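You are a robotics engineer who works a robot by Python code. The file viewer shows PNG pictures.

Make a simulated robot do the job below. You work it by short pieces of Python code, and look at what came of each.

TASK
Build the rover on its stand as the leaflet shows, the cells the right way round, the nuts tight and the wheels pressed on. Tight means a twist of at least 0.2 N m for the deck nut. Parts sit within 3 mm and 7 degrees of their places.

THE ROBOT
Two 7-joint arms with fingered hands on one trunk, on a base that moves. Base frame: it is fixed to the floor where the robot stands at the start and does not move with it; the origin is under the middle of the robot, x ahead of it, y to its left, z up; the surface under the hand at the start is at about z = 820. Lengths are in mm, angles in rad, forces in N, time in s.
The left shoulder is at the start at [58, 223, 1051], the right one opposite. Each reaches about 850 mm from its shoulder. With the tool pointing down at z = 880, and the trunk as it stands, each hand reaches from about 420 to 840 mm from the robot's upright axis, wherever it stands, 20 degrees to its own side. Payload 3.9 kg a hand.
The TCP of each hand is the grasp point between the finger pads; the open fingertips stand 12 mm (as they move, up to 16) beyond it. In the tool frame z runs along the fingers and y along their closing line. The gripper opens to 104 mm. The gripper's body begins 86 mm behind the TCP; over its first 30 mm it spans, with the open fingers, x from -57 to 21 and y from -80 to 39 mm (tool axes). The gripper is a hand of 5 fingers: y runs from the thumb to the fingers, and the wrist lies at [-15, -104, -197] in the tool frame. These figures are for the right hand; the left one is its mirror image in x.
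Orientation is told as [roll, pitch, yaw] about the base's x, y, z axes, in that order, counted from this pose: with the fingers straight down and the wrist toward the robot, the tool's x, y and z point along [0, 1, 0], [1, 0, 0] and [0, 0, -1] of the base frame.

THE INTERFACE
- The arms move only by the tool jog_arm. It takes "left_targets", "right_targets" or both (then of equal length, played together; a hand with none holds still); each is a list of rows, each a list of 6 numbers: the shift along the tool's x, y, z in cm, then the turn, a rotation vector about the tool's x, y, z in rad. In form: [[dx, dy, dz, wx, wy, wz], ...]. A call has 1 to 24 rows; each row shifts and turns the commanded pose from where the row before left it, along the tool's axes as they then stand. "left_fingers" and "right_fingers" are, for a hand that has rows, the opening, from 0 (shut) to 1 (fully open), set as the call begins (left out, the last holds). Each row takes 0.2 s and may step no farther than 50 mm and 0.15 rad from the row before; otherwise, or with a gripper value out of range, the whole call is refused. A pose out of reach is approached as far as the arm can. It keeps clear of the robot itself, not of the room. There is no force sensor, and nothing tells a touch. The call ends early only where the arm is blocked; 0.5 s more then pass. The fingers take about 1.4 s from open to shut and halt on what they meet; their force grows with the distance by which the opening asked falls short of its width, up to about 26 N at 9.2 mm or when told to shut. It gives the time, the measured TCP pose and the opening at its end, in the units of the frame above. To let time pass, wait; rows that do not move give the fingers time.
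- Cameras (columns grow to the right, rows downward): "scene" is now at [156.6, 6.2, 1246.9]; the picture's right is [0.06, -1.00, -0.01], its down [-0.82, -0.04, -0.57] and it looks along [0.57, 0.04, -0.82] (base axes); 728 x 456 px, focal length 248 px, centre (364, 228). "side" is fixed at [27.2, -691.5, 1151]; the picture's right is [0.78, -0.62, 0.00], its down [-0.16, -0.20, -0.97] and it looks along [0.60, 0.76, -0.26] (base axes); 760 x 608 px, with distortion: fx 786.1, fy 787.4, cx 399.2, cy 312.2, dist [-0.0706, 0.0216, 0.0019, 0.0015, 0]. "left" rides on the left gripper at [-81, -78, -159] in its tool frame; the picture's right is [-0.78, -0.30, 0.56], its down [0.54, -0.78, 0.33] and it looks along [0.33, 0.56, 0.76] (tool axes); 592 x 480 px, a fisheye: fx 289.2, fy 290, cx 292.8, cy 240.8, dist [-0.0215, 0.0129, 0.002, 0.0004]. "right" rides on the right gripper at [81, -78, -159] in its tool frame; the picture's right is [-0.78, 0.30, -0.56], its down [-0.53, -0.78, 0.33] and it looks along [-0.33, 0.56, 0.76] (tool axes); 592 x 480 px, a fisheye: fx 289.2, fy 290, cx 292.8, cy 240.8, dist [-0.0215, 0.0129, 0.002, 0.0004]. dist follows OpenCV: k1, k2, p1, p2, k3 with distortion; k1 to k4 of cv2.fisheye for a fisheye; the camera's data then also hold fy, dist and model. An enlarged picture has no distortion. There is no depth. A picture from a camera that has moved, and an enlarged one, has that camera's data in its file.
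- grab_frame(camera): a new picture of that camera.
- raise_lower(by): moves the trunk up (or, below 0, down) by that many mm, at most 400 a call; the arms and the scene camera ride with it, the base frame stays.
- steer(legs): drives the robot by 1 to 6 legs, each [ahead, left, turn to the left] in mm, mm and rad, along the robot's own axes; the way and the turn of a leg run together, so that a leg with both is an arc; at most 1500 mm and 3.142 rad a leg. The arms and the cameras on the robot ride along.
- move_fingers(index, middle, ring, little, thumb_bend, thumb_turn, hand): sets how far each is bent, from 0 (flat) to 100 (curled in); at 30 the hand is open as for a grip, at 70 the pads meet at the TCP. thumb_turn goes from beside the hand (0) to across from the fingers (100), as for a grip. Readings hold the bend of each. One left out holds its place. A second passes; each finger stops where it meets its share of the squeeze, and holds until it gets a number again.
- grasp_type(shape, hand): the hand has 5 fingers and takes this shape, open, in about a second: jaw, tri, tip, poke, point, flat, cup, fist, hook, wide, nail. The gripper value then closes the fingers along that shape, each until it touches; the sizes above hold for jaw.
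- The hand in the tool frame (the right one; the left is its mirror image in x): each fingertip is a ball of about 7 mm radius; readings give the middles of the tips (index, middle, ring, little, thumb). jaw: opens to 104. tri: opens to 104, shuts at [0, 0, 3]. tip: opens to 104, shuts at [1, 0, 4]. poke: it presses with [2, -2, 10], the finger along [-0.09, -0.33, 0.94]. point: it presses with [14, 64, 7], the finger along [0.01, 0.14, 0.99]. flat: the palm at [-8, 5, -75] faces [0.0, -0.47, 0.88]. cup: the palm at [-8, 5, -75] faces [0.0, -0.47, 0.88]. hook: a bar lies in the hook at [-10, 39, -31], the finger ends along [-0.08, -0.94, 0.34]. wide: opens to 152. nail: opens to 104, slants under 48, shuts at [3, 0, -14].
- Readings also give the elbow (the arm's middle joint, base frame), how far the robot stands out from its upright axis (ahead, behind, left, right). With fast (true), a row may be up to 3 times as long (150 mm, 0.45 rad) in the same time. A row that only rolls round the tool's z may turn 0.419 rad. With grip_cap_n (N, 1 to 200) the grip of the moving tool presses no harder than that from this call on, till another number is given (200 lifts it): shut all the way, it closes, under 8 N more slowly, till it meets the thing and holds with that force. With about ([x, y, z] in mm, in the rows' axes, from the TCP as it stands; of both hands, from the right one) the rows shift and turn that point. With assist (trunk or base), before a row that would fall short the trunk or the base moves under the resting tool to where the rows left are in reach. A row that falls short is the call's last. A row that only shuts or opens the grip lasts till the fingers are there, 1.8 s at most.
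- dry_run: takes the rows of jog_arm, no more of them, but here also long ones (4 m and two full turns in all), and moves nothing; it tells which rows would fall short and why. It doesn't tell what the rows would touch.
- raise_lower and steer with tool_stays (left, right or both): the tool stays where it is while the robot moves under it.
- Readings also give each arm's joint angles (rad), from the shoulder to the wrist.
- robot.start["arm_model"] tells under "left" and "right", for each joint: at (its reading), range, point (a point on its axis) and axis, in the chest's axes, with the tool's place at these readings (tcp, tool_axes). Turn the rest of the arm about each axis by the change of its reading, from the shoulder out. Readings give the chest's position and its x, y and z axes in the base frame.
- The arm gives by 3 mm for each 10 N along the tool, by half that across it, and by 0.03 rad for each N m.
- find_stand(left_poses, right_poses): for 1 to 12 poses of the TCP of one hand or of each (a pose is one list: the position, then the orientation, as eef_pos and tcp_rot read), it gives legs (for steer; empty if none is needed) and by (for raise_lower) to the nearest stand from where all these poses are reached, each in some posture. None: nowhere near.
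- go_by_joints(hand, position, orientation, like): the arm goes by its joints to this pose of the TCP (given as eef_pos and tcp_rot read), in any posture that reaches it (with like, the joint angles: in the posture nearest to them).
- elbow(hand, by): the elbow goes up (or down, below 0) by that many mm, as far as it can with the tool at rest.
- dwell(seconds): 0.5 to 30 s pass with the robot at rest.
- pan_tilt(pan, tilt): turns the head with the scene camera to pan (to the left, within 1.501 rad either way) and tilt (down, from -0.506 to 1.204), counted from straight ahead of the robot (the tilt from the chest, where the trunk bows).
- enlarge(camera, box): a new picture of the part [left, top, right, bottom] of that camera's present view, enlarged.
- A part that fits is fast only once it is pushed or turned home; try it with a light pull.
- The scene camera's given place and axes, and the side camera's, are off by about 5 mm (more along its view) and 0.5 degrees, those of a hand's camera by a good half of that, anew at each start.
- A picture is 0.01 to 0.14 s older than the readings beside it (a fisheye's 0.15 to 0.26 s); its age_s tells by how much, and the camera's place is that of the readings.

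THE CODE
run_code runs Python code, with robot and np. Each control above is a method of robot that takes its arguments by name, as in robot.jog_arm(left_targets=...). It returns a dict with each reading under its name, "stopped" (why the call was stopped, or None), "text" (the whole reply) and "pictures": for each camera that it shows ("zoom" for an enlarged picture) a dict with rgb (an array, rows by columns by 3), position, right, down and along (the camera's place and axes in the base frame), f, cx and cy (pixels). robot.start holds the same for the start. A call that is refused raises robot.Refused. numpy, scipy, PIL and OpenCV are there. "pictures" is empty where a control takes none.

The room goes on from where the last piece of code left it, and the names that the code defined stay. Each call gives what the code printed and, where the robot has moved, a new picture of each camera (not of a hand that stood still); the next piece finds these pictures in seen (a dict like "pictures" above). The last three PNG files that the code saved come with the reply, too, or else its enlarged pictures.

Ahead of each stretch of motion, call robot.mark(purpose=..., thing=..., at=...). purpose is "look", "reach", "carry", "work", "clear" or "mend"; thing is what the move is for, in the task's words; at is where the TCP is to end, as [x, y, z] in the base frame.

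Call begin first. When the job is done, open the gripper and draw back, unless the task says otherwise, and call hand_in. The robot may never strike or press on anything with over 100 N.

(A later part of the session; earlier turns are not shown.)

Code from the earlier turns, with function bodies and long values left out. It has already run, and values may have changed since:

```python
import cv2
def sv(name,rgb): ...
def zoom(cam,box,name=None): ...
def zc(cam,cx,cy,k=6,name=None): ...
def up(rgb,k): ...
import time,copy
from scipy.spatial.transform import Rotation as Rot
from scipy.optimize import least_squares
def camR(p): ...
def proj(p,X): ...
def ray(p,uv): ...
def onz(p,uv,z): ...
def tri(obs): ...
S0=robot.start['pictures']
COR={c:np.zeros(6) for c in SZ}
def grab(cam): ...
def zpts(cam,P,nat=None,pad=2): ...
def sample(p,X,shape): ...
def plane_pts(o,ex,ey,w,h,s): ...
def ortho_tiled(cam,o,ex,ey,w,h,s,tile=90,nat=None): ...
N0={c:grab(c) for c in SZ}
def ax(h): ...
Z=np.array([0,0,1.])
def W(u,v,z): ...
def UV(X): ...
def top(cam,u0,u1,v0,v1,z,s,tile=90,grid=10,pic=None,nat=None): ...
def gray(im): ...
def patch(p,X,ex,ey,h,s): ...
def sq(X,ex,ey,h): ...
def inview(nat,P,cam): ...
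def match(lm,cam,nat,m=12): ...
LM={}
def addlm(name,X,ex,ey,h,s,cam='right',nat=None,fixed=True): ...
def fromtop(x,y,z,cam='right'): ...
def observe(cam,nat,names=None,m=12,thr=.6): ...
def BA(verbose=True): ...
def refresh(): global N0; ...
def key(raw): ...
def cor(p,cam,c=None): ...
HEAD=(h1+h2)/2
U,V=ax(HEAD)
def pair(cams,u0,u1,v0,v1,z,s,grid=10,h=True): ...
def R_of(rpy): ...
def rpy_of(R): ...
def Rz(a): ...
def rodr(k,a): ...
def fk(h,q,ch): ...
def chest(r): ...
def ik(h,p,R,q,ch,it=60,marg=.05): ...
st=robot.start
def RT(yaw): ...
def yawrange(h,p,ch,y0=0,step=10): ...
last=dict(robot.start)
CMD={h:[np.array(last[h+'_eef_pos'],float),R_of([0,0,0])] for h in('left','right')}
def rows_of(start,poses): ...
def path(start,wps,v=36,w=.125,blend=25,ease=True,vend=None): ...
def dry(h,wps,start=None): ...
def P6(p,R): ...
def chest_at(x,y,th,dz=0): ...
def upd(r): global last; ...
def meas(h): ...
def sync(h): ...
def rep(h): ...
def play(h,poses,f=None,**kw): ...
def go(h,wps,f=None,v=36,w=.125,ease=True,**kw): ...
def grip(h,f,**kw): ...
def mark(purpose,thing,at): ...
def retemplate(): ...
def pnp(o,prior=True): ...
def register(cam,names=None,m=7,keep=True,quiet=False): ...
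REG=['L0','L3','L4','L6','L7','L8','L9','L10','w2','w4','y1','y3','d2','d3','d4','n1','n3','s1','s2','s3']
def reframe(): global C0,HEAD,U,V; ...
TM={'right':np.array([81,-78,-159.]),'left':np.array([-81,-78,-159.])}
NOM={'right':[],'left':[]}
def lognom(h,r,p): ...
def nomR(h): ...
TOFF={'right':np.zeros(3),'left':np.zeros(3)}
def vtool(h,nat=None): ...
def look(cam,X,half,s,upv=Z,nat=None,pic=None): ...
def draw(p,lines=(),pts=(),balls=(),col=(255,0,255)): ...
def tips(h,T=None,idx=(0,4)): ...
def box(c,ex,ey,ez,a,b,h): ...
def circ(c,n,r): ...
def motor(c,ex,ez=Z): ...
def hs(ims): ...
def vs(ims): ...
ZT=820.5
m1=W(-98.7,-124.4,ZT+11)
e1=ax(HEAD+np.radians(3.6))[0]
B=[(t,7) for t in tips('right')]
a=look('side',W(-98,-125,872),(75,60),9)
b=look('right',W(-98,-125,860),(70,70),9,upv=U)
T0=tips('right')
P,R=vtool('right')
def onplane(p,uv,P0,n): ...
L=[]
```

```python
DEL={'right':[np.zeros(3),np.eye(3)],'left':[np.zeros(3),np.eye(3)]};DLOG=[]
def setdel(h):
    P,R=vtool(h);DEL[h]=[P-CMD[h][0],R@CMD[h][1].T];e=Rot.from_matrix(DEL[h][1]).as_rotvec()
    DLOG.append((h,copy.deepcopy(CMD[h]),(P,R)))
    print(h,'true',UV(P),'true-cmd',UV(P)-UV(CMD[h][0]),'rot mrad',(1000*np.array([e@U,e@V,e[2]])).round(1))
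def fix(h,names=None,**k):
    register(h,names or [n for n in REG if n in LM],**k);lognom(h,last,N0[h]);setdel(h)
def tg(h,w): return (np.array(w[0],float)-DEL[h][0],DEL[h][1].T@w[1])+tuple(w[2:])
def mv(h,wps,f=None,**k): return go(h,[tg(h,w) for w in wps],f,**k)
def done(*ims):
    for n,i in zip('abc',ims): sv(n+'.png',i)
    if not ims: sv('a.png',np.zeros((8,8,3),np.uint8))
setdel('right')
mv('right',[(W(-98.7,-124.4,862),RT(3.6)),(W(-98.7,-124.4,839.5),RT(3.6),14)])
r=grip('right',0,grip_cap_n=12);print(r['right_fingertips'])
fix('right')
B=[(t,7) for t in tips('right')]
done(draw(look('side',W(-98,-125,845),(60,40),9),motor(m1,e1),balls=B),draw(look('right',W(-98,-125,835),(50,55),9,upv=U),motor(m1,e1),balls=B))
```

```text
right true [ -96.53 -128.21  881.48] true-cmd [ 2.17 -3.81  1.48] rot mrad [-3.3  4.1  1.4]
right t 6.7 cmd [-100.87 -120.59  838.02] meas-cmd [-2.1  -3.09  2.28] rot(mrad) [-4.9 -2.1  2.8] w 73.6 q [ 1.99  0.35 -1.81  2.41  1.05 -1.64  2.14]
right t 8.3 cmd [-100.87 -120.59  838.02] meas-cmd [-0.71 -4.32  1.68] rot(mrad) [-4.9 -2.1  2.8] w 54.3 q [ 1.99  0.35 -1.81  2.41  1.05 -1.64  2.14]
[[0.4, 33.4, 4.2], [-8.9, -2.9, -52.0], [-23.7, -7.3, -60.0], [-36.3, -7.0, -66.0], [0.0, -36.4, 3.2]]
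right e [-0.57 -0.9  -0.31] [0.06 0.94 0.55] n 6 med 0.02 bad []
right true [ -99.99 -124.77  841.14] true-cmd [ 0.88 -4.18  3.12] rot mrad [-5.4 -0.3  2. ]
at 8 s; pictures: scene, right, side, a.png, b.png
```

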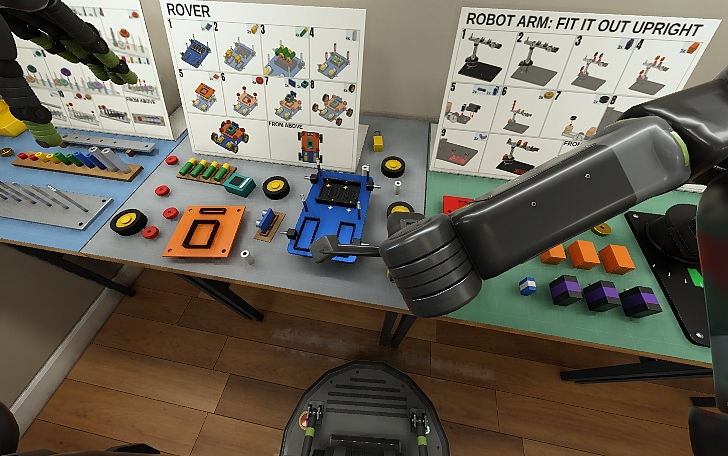

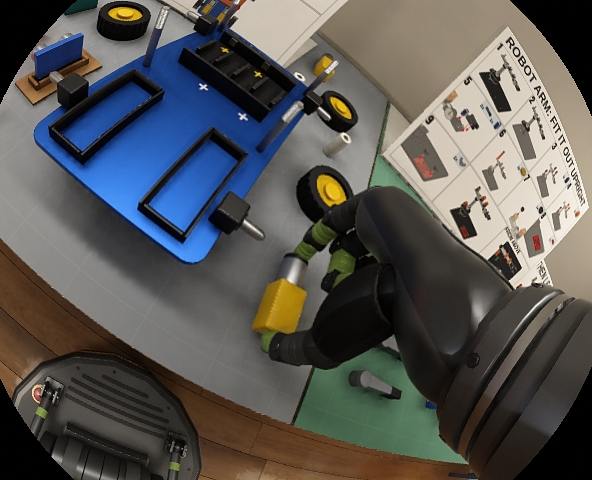

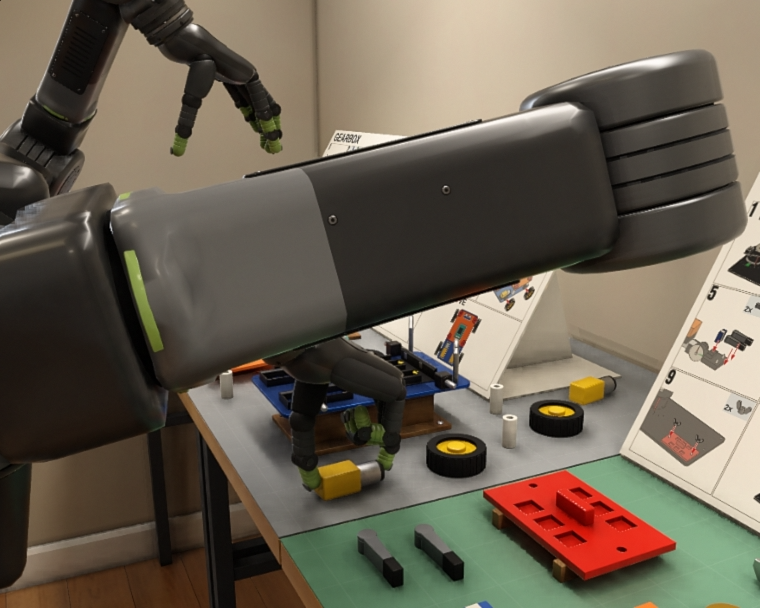

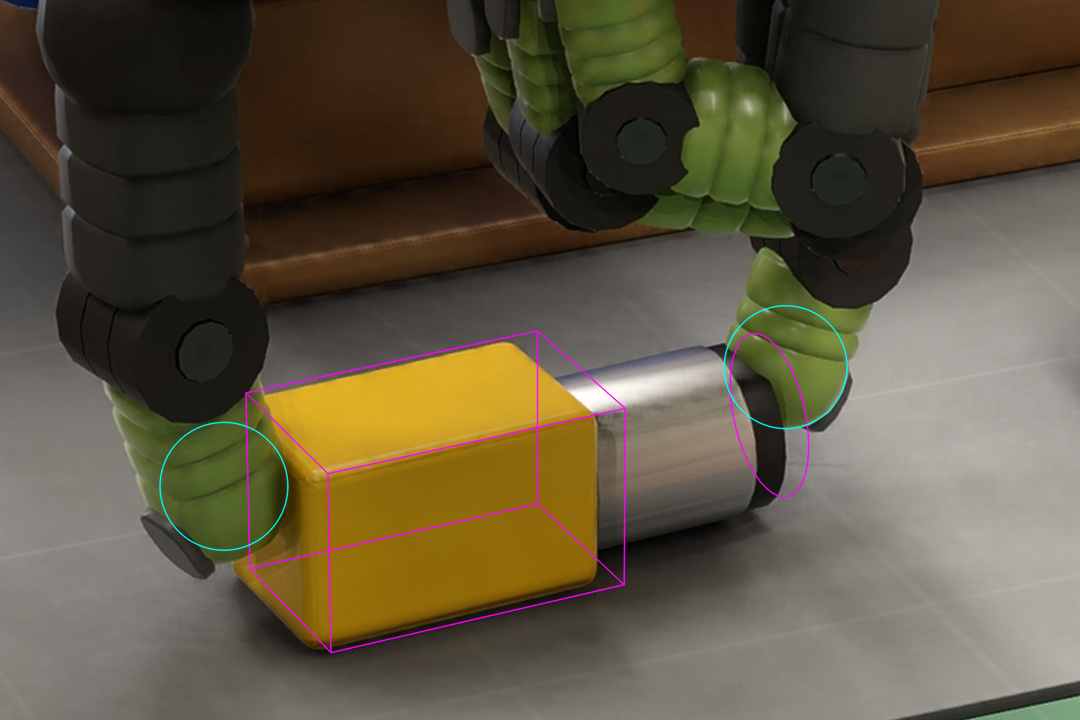

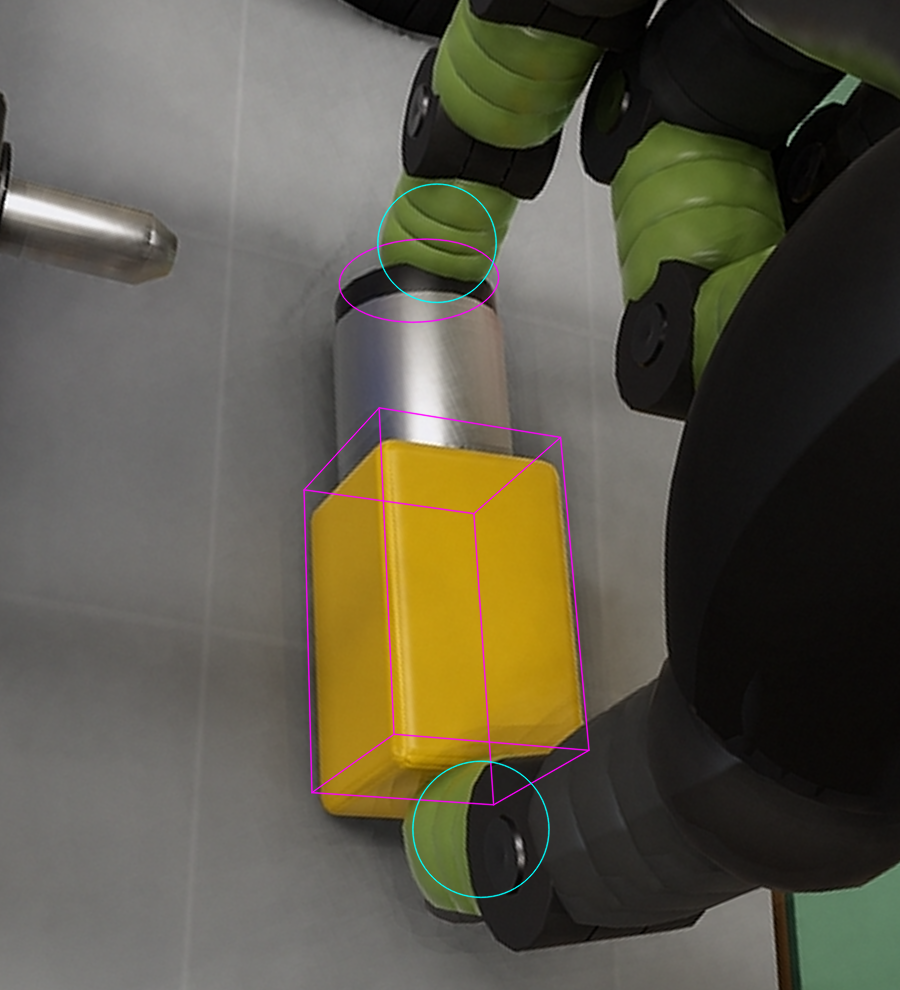

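```python
mark('carry','motor',W(-95.5,-33,891))
mv('right',[(W(-100,-124.8,860),RT(3.6),16),(W(-103,-120,925),RT(3.6)),(W(-103,-70,938),RT(1.5)),(W(-95.5,-33,930),RT(0)),(W(-95.5,-33,906),RT(0),16)])
fix('right')
def pocket(v): return box(W(-97.2,v,875),U,V,Z,66,28,8)[:1]
P,R=vtool('right')
mc=W(-97.2,-33,906-9.6)
done(draw(look('side',mc,(60,40),9),motor(mc,U)+pocket(-33)),draw(look('right',mc,(50,55),9,upv=U),motor(mc,U)+pocket(-33)))
```

```text
right t 10.6 cmd [-96.38 -28.82 902.88] meas-cmd [ 0.31 -2.95  3.12] rot(mrad) [-1.4 -2.3  5.2] w 53.9 q [ 2.1   0.09 -1.66  2.1   1.3  -1.67  2.1 ]
right e [-1.16  0.64 -0.22] [-1.23  0.06 -0.54] n 9 med 0.01 bad []
right true [-93.94 -33.22 907.09] true-cmd [ 2.44 -4.4   4.21] rot mrad [-3.3 -1.   6.2]
at 11 s; pictures: scene, right, side, a.png, b.png
```

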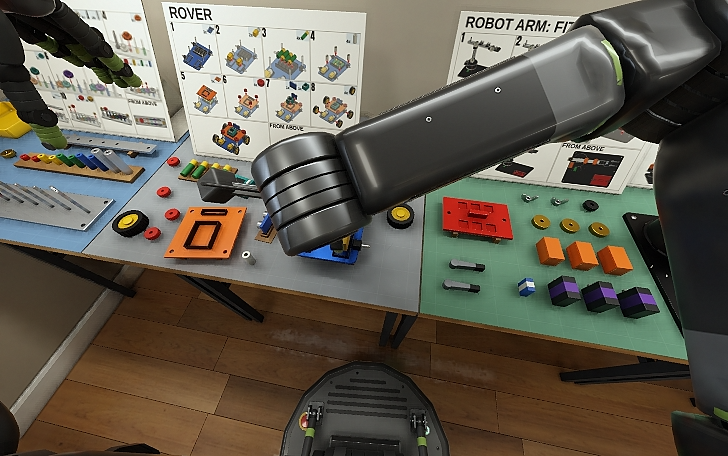

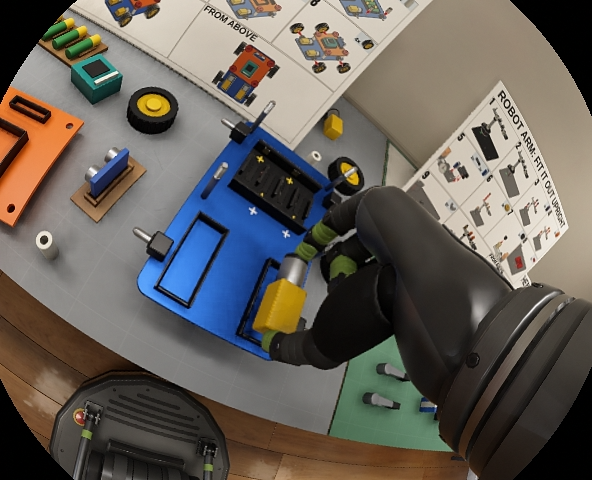

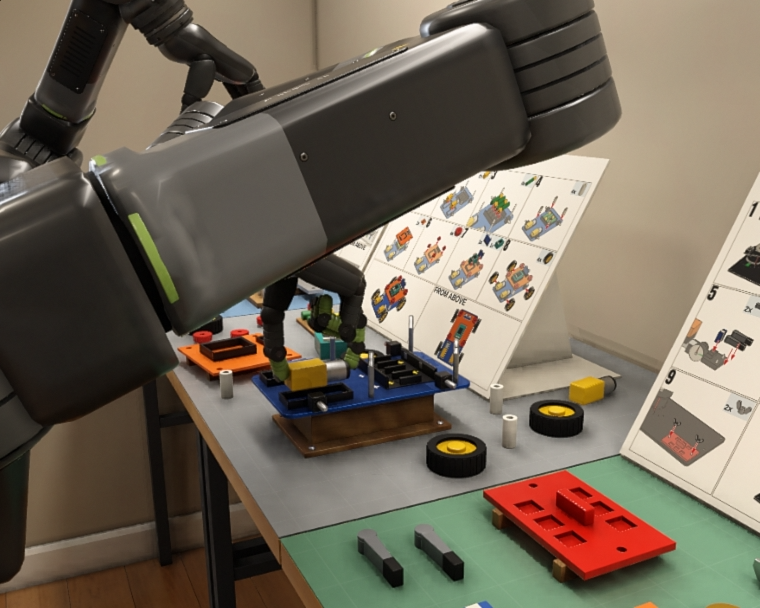

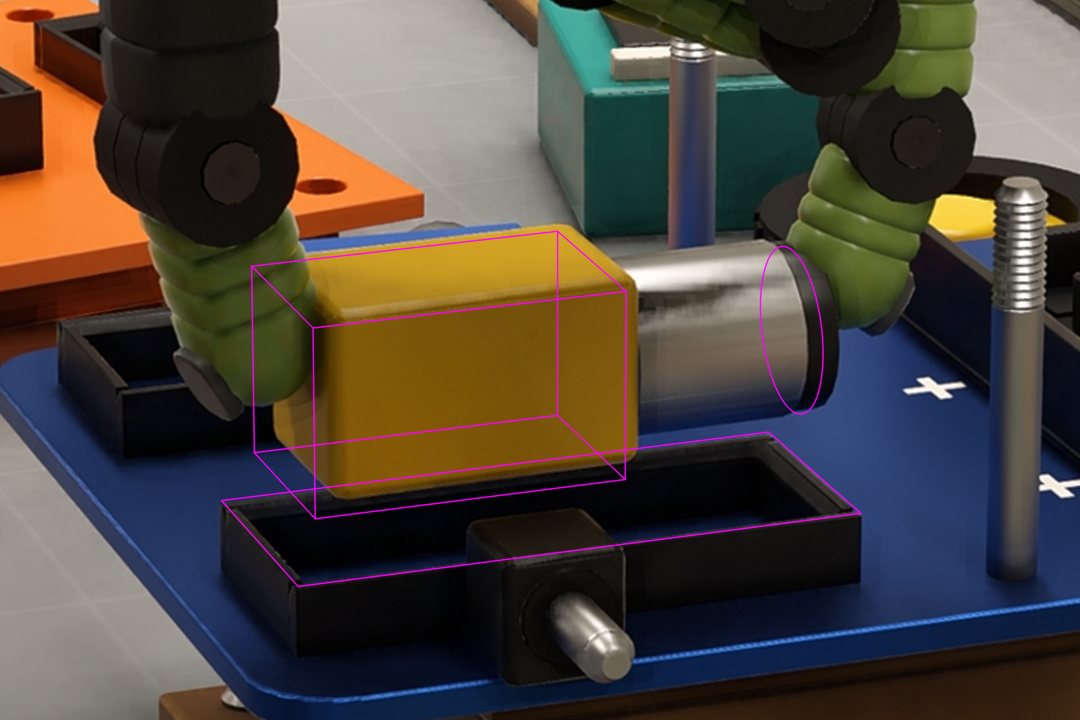

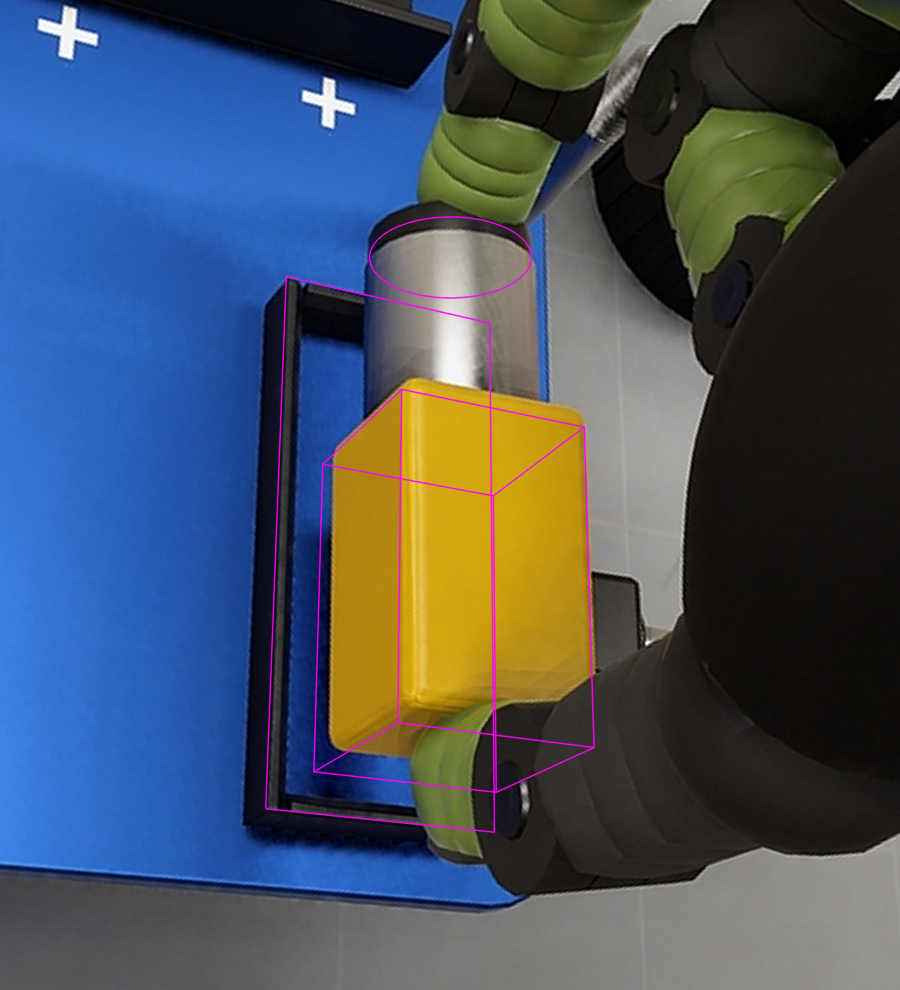

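```python
from scipy.ndimage import map_coordinates
def cylp(r,a,b,axis=0,n=72,rr=0):
    t=np.linspace(0,2*np.pi,n,endpoint=False);out=[]
    prof=[(r,a),(r,b)] if not rr else [(r-rr+rr*np.cos(q),e+s*(rr*np.sin(q)-rr)) for e,s in((a,-1),(b,1)) for q in np.linspace(0,np.pi/2,4)]
    for r_,e in prof: out.append(np.roll(np.c_[np.full(n,e),r_*np.cos(t),r_*np.sin(t)],axis,1))
    return np.vstack(out)
def boxp(c,d,rr=0):
    K=np.array([[i,j,k] for i in(-1,1) for j in(-1,1) for k in(-1,1)],float)
    if not rr: return np.array(c)+K*np.array(d)/2
    S=np.array([[np.cos(a)*np.cos(b),np.sin(a)*np.cos(b),np.sin(b)] for a in np.linspace(0,np.pi/2,4) for b in np.linspace(0,np.pi/2,4)])
    return np.vstack([np.array(c)+k*(np.array(d)/2-rr+rr*S) for k in K])
MOTOR=[boxp([-12,0,0],[36,22,22],1.2),cylp(10,6,26.5),cylp(9.7,26.5,30)]
def contour(p,parts,P,R,step=5):
    H=[]
    for q in parts:
        free=isinstance(q,tuple);q=q[0] if free else q
        uv=proj(p,P+q@R.T);i=cv2.convexHull(uv.astype(np.float32),returnPoints=False).ravel();H.append((q[i],uv[i],free))
    Q=[];Nn=[];Hs=[h[1] for h in H]
    for k,(q,uv,free) in enumerate(H):
        q=np.vstack([q,q[:1]]);uv=np.vstack([uv,uv[:1]]);d=np.diff(uv,axis=0);L=np.linalg.norm(d,axis=1);s=np.r_[0,np.cumsum(L)];c=uv.mean(0)
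        for x in np.arange(0,s[-1],step):
            j=min(np.searchsorted(s,x,'right')-1,len(L)-1);t=(x-s[j])/max(L[j],1e-9);pt=uv[j]+t*d[j];n=np.array([d[j,1],-d[j,0]])/max(L[j],1e-9)
            if n@(pt-c)<0:n=-n
            if not free and any(m!=k and not H[m][2] and cv2.pointPolygonTest(H[m][1].astype(np.float32),tuple(map(float,pt)),True)>-2 for m in range(len(H))): continue
            Q.append(q[j]+t*(q[j+1]-q[j]));Nn.append(n)
    return np.array(Q),np.array(Nn),Hs
def fit(views,parts,P,R,rot=(.05,.05,.05),pos=(5,5,5),rng=(2.5,1.5,1,.6,.5),mask=None,verbose=True):
    P0,R0=np.array(P,float),R.copy();x=np.zeros(6);G=[cv2.GaussianBlur(cv2.cvtColor(v['rgb'],cv2.COLOR_RGB2LAB).astype(np.float32),(0,0),1.2) for v in views]
    B=np.array([U,V,Z]).T
    pose=lambda x:(P0+B@x[3:],R0@Rot.from_rotvec(x[:3]).as_matrix())
    for rg in rng:
        P,R=pose(x);D=[]
        for v,g in zip(views,G):
            Q,Nn,_=contour(v,parts,P,R);uv=proj(v,P+Q@R.T);s=v['f']/np.linalg.norm(P-v['position']);n=max(int(rg*s),3);t=np.arange(-n-1,n+2)
            S=uv[:,None]+t[None,:,None]*Nn[:,None];I=np.stack([map_coordinates(g[...,c],[S[...,1],S[...,0]],order=1,mode='nearest') for c in range(3)],-1)
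            m=np.linalg.norm(I[:,2:]-I[:,:-2],axis=2);tt=t[1:-1];mw=m*np.exp(-.5*(tt/n)**2);j=mw.argmax(1);i=np.arange(len(j));ok=(j>0)&(j<len(tt)-1)&(m[i,j]>4);j=np.clip(j,1,len(tt)-2)
            den=m[i,j-1]-2*m[i,j]+m[i,j+1];off=tt[j]+np.clip(.5*(m[i,j-1]-m[i,j+1])/np.minimum(den,-1e-3),-1,1)
            D.append((v,Q[ok],Nn[ok],(uv+off[:,None]*Nn)[ok],s,len(ok)))
        def res(x,det=False):
            P,R=pose(x);r=[((proj(v,P+Q@R.T)-T)*Nn).sum(1)/s for v,Q,Nn,T,s,_ in D]
            if det: return r
            r=np.concatenate(r);c=max(rg/3,.12);return np.r_[r/.15/(1+(r/c)**2)**.45/2,x[:3]/np.array(rot),x[3:]/np.array(pos)]
        x=least_squares(res,x,x_scale=[.02]*3+[1]*3).x
    P,R=pose(x)
    if verbose: print('fit',UV(P),'drot deg',np.degrees(x[:3]),'inl',[round(float((np.abs(r)<.2).sum()/d[5]),2) for r,d in zip(res(x,True),D)])
    return P,R
def drawfit(v,parts,P,R,lines=(),**k):
    im=draw(v,lines,**k);Q,_,_=contour(v,parts,P,R,step=6)
    for x,y in proj(v,P+Q@R.T): cv2.circle(im,(int(x*16),int(y*16)),12,(0,255,255),-1,cv2.LINE_AA,4)
    return im
def RW(yaw=0): return Rz(HEAD+np.radians(yaw))
vw=[look('side',mc,(45,28),9),look('right',mc,(28,40),9,upv=U)]
MP,MR=fit(vw,MOTOR,mc+1.6*U+1.1*Z,RW(0))
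done(hs([drawfit(v,MOTOR,MP,MR) for v in vw]))
```

```text
fit [-95.42 -33.11 897.4 ] drot deg [-2.35  1.47  0.65] inl [0.48, 0.7]
at 11 s; pictures: a.png
```

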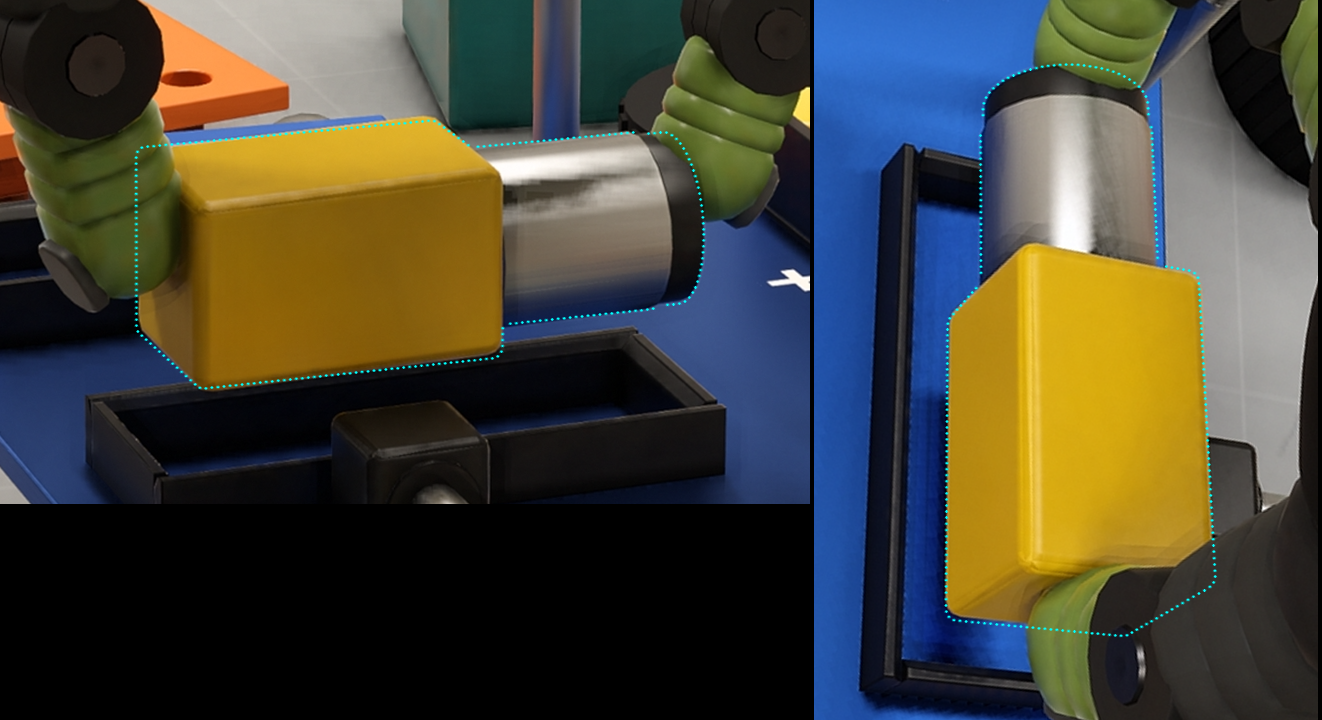

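```python
HOLD={}
def hold(h,P,R):
    Pt,Rt=vtool(h);HOLD[h]=(Rt.T@(P-Pt),Rt.T@R);print('in tool',HOLD[h][0])
def objw(h,P,R,*a):
    p,r=HOLD[h];Rt=R@r.T;return (np.array(P,float)-Rt@p,Rt)+a
def objnow(h):
    Pt,Rt=vtool(h);return Pt+Rt@HOLD[h][0],Rt@HOLD[h][1]
hold('right',MP,MR)
mv('right',[objw('right',W(-97.2,-33,893),RW(),5),objw('right',W(-97.2,-33,880),RW(),4)],w=.04)
fix('right');P,R=objnow('right');print('expected',UV(P))
vw=[look('side',P,(45,28),9),look('right',P,(28,40),9,upv=U)]
MP,MR=fit(vw,MOTOR,P,R);print(np.degrees(Rot.from_matrix(RW().T@MR).as_rotvec()))
done(hs([drawfit(v,MOTOR,MP,MR) for v in vw]))
```

```text
in tool [ 0.09 -1.49  9.69]
right t 12.0 cmd [-98.41 -29.12 885.5 ] meas-cmd [ 0.87 -4.39  3.6 ] rot(mrad) [0.5 1.2 0.2] w 49.0 q [ 2.07  0.09 -1.69  2.14  1.23 -1.66  2.19]
right e [-3.28 -0.4   0.77] [ 0.19 -1.03 -0.76] n 9 med 0.02 bad []
right true [-96.46 -32.9  892.58] true-cmd [ 1.95 -3.78  7.08] rot mrad [-1.3  3.9 -0.2]
expected [-97.74 -32.35 882.88]
fit [-97.31 -31.99 884.81] drot deg [ 6.77  2.46 -0.29] inl [0.22, 0.63]
[ 6.89  2.72 -0.67]
at 12 s; pictures: scene, right, side, a.png
```

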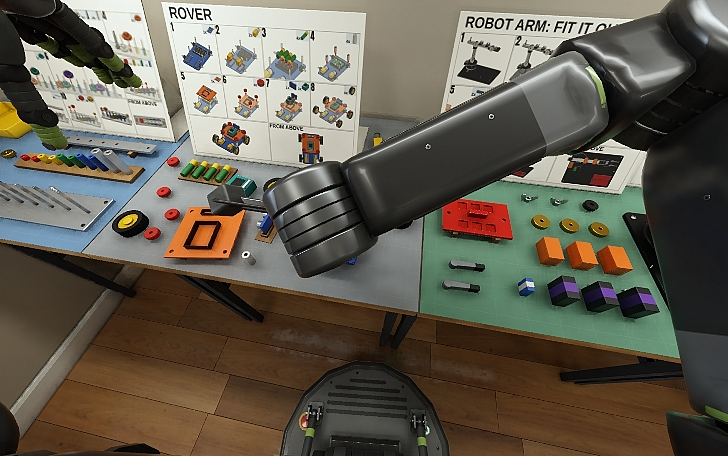

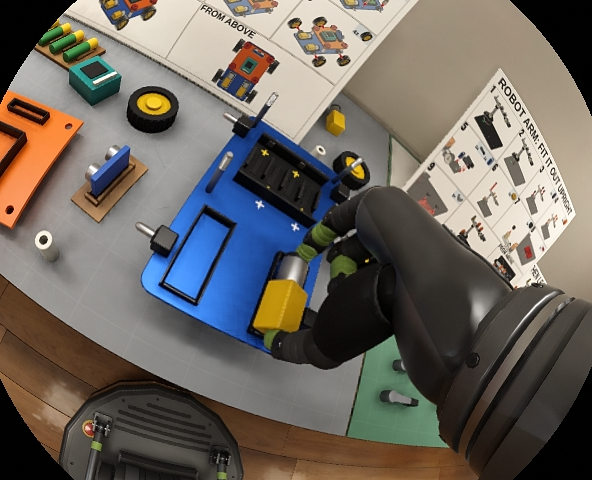

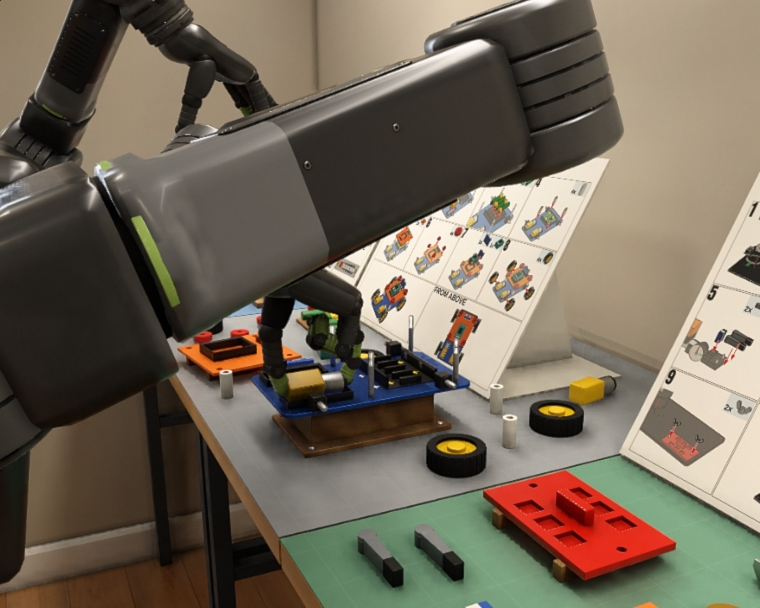

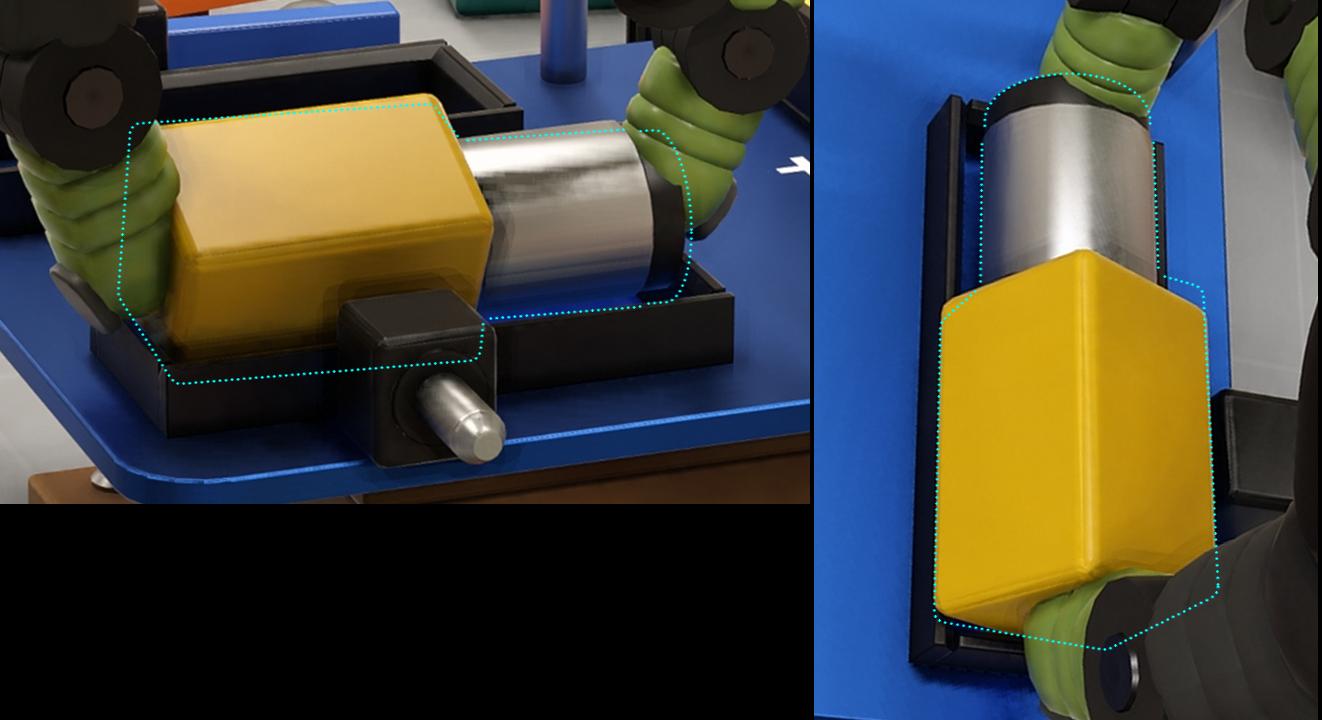

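```python
MP,MR=fit(vw,MOTOR,W(-97.3,-32.5,885.5),RW()@rodr(np.array([1.,0,0]),.33),rot=(.2,.05,.05));print(np.degrees(Rot.from_matrix(RW().T@MR).as_rotvec()))
for nm,q in dict(LB=[-12,11,-11],RB=[-12,-11,-11],RT=[-12,-11,11]).items(): print(nm,UV(MP+MR@np.array(q,float)))
print([UV(t) for t in tips('right')],last['right_fingertips'])
pk=look('right',W(-97,33,877),(22,42),12,upv=U)
done(hs([drawfit(v,MOTOR,MP,MR,balls=[(t,7) for t in tips('right')]) for v in vw]),top('right',-135,-60,12,54,879,14,grid=2*5))
```

```text
fit [-97.98 -32.11 885.04] drot deg [7.41 1.3  0.8 ] inl [0.5, 0.44]
[26.32  1.16  1.01]
LB [-110.37  -17.63  880.25]
RB [-110.09  -37.35  870.49]
RT [-109.58  -47.1   890.21]
[array([-67.27, -32.81, 888.72]), array([-129.2 ,  -33.59,  888.73])] [[0.3, 29.1, 4.5], [-9.2, -2.7, -58.5], [-24.7, -4.8, -64.9], [-37.0, -4.9, -69.5], [-1.3, -32.8, 3.1]]
at 12 s; pictures: a.png, b.png
```

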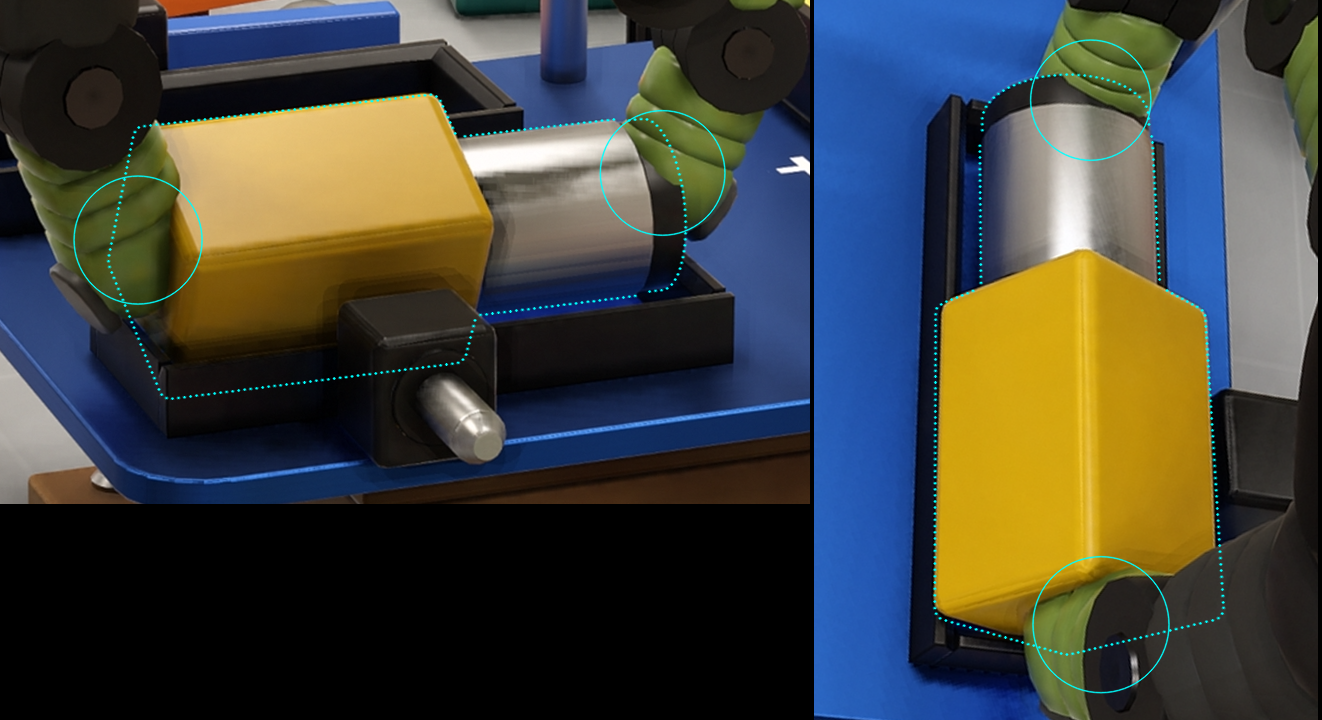

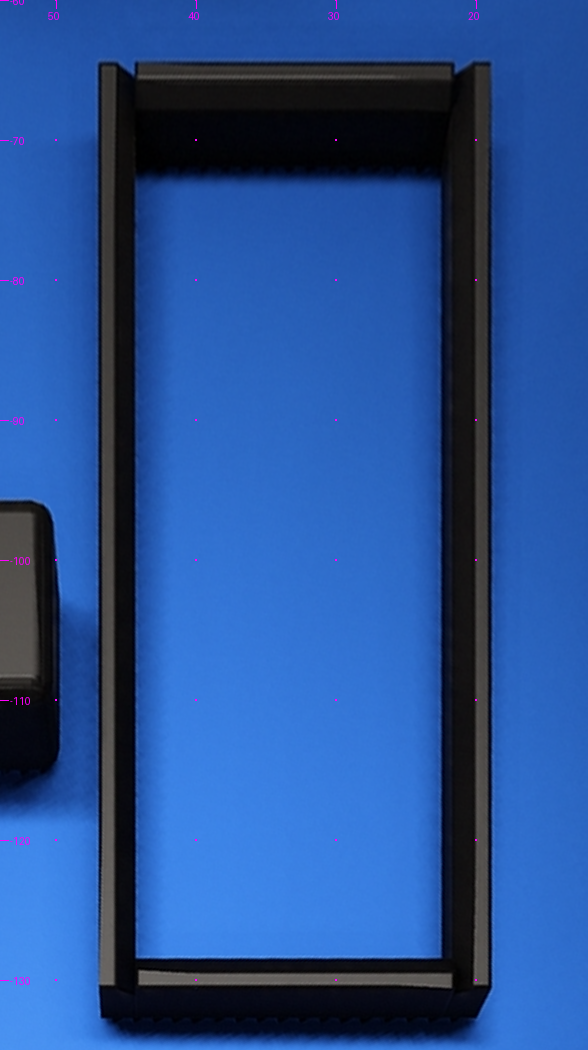

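```python
mark('mend','motor',W(-96,-28,900))
hold('right',MP,MR)
DEL['right'][0]=DEL['right'][0]-2.5*Z   # the contact load goes away
mv('right',[objw('right',W(-97.5,-32.5,896),MR,6),objw('right',W(-97.3,-33,897),RW(),8),objw('right',W(-97.3,-33,893),RW(),4)],w=.11,grip_cap_n=16)
fix('right');P,R=objnow('right');print('expected',UV(P))
vw=[look('side',P,(45,28),9),look('right',P,(28,40),9,upv=U)]
MP,MR=fit(vw,MOTOR,P,R,rot=(.15,.05,.05));print(np.degrees(Rot.from_matrix(RW().T@MR).as_rotvec()))
done(hs([drawfit(v,MOTOR,MP,MR) for v in vw]))
```

```text
in tool [ 0.43 -1.69  7.53]
right t 14.5 cmd [-97.87 -26.61 895.56] meas-cmd [-0.9  -3.08  3.24] rot(mrad) [-3.3 -2.2  1.6] w 45.5 q [ 2.11 -0.18 -1.72  1.83  1.42 -1.94  1.92]
right e [-1.85 -0.87 -0.29] [-0.77 -0.37  0.58] n 8 med 0.11499999999999999 bad []
right true [-96.07 -29.22 898.96] true-cmd [ 1.79 -2.61  3.4 ] rot mrad [-2.7 -1.7 -1.1]
expected [-97.42 -31.84 891.81]
fit [-97.34 -31.67 892.39] drot deg [-2.52 -0.54 -1.97] inl [0.53, 0.48]
[-2.6  -0.87 -2.03]
at 14 s; pictures: scene, right, side, a.png
```

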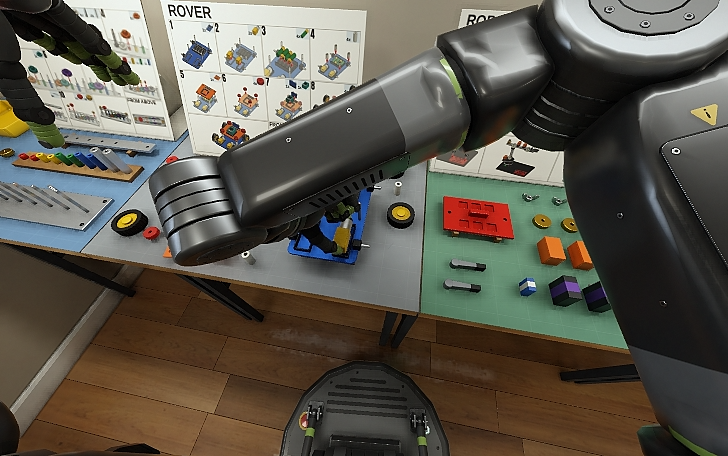

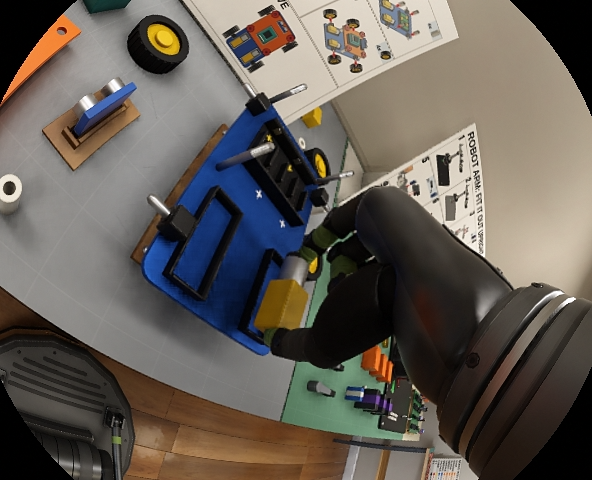

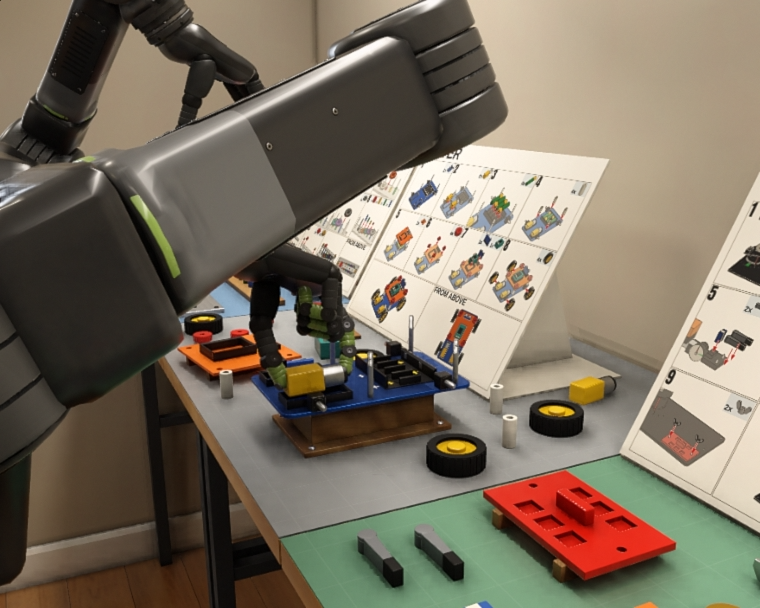

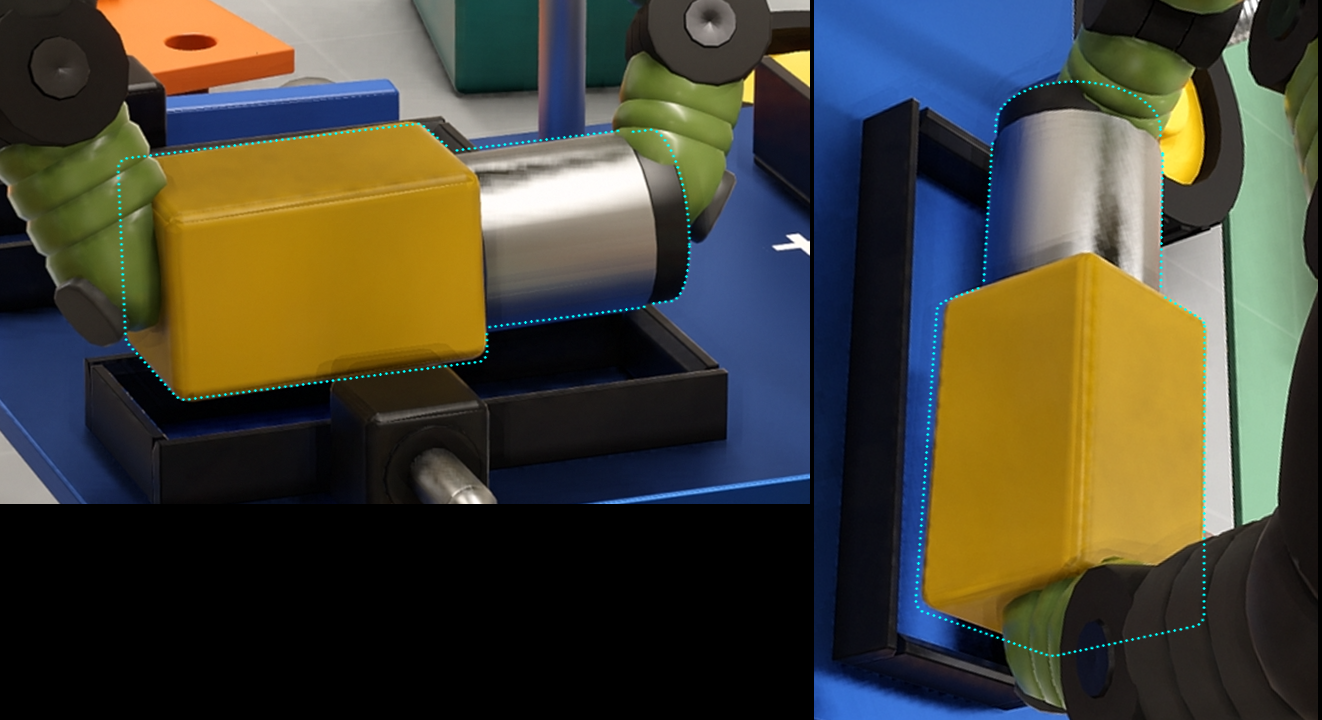

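```python
for rr,w_,h_,L_ in [(1.2,22,22,36),(2,22,22,36),(2.5,22,22,36),(1.5,22,21,36),(1.5,21.5,21.5,36),(1.5,21,22,36),(2,22,22,35.5)]:
    M=[boxp([-30+L_/2,0,0],[L_,w_,h_],rr),cylp(10,6,26.5),cylp(9.7,26.5,30)]
    print(rr,w_,h_,L_,end=' ');p_,r_=fit(vw,M,MP,RW()@Rz(-.02),rot=(.15,.05,.05),rng=(1.5,1,.6,.5),verbose=True)
done(hs([vw[0]['rgb'],vw[1]['rgb']]))
```

```text
1.2 22 22 36 fit [-97.34 -31.67 892.39] drot deg [-2.6  -0.89 -0.89] inl [0.53, 0.49]
2 22 22 36 fit [-97.49 -32.03 892.38] drot deg [-0.19 -0.63 -0.34] inl [0.55, 0.44]
2.5 22 22 36 fit [-97.38 -31.79 892.39] drot deg [ 2.72 -0.84 -0.64] inl [0.5, 0.5]
1.5 22 21 36 fit [-97.37 -31.82 892.41] drot deg [ 3.12 -0.83 -0.49] inl [0.54, 0.49]
1.5 21.5 21.5 36 fit [-97.38 -31.86 892.42] drot deg [ 1.32 -0.8  -0.33] inl [0.56, 0.46]
1.5 21 22 36 fit [-97.42 -31.94 892.44] drot deg [-0.84 -0.68 -0.25] inl [0.54, 0.46]
2 22 22 35.5 fit [-97.52 -32.06 892.35] drot deg [-0.48 -0.62 -0.39] inl [0.54, 0.45]
at 14 s; pictures: a.png
```

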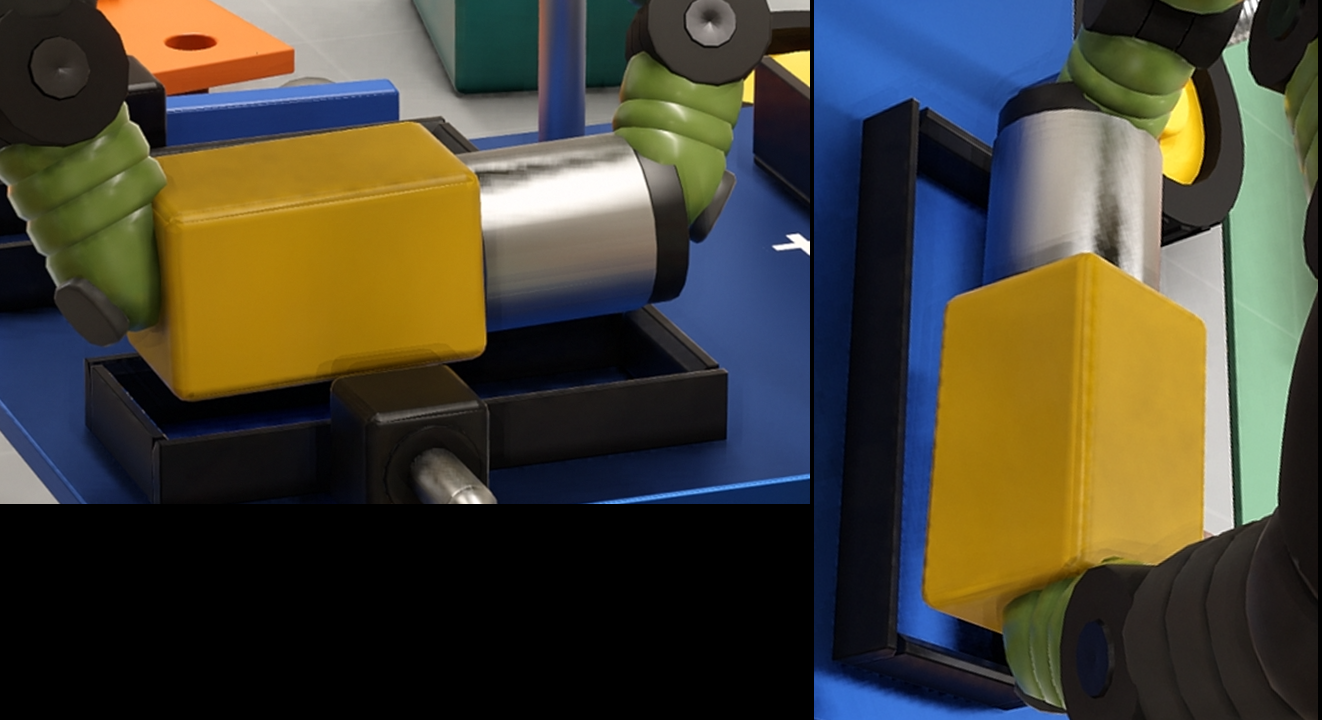

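```python
MOTOR=[boxp([-12,0,0],[36,22,22],1.8),cylp(10,6,26.5),cylp(9.7,26.5,30)]
Rx=lambda d:rodr(np.array([1.,0,0]),np.radians(d));Ry=lambda d:rodr(np.array([0,1.,0]),np.radians(d))
MP,MR=fit(vw,MOTOR,MP,RW(-1.5)@Rx(-2),rot=(.004,.05,.05),rng=(1.5,1,.6,.5))
hold('right',MP,MR)
mv('right',[objw('right',W(-97.4,-33,891.5),RW(),1.5),objw('right',W(-97.4,-33,890),RW(),1.5)],w=.03)
fix('right');P,R=objnow('right');print('expected',UV(P))
vw=[look('side',P,(45,28),9),look('right',P,(28,40),9,upv=U)]
MP,MR=fit(vw,MOTOR,P,R,rot=(.01,.05,.05),rng=(1.5,1,.6,.5));print(np.degrees(Rot.from_matrix(RW().T@MR).as_rotvec()))
done(hs([drawfit(v,MOTOR,MP,MR) for v in vw]))
```

```text
fit [-97.39 -31.93 892.46] drot deg [ 0.04 -0.7   0.15] inl [0.47, 0.47]
in tool [ 0.09 -1.63  6.98]
right t 15.5 cmd [-97.86 -27.87 893.17] meas-cmd [-1.36 -3.04  1.63] rot(mrad) [-4.6  1.9 -1.1] w 45.5 q [ 2.1  -0.15 -1.71  1.86  1.4  -1.92  1.92]
right e [-0.8   0.81  0.42] [0.25 0.82 0.08] n 9 med 0.11 bad []
right true [-96.63 -30.76 895.97] true-cmd [ 1.23 -2.89  2.8 ] rot mrad [-5.9  2.2 -2.5]
expected [-97.99 -33.3  889.41]
fit [-98.12 -33.38 889.43] drot deg [ 0.39  0.14 -0.27] inl [0.52, 0.51]
[ 0.21  0.36 -0.36]
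at 16 s; pictures: scene, right, side, a.png
```

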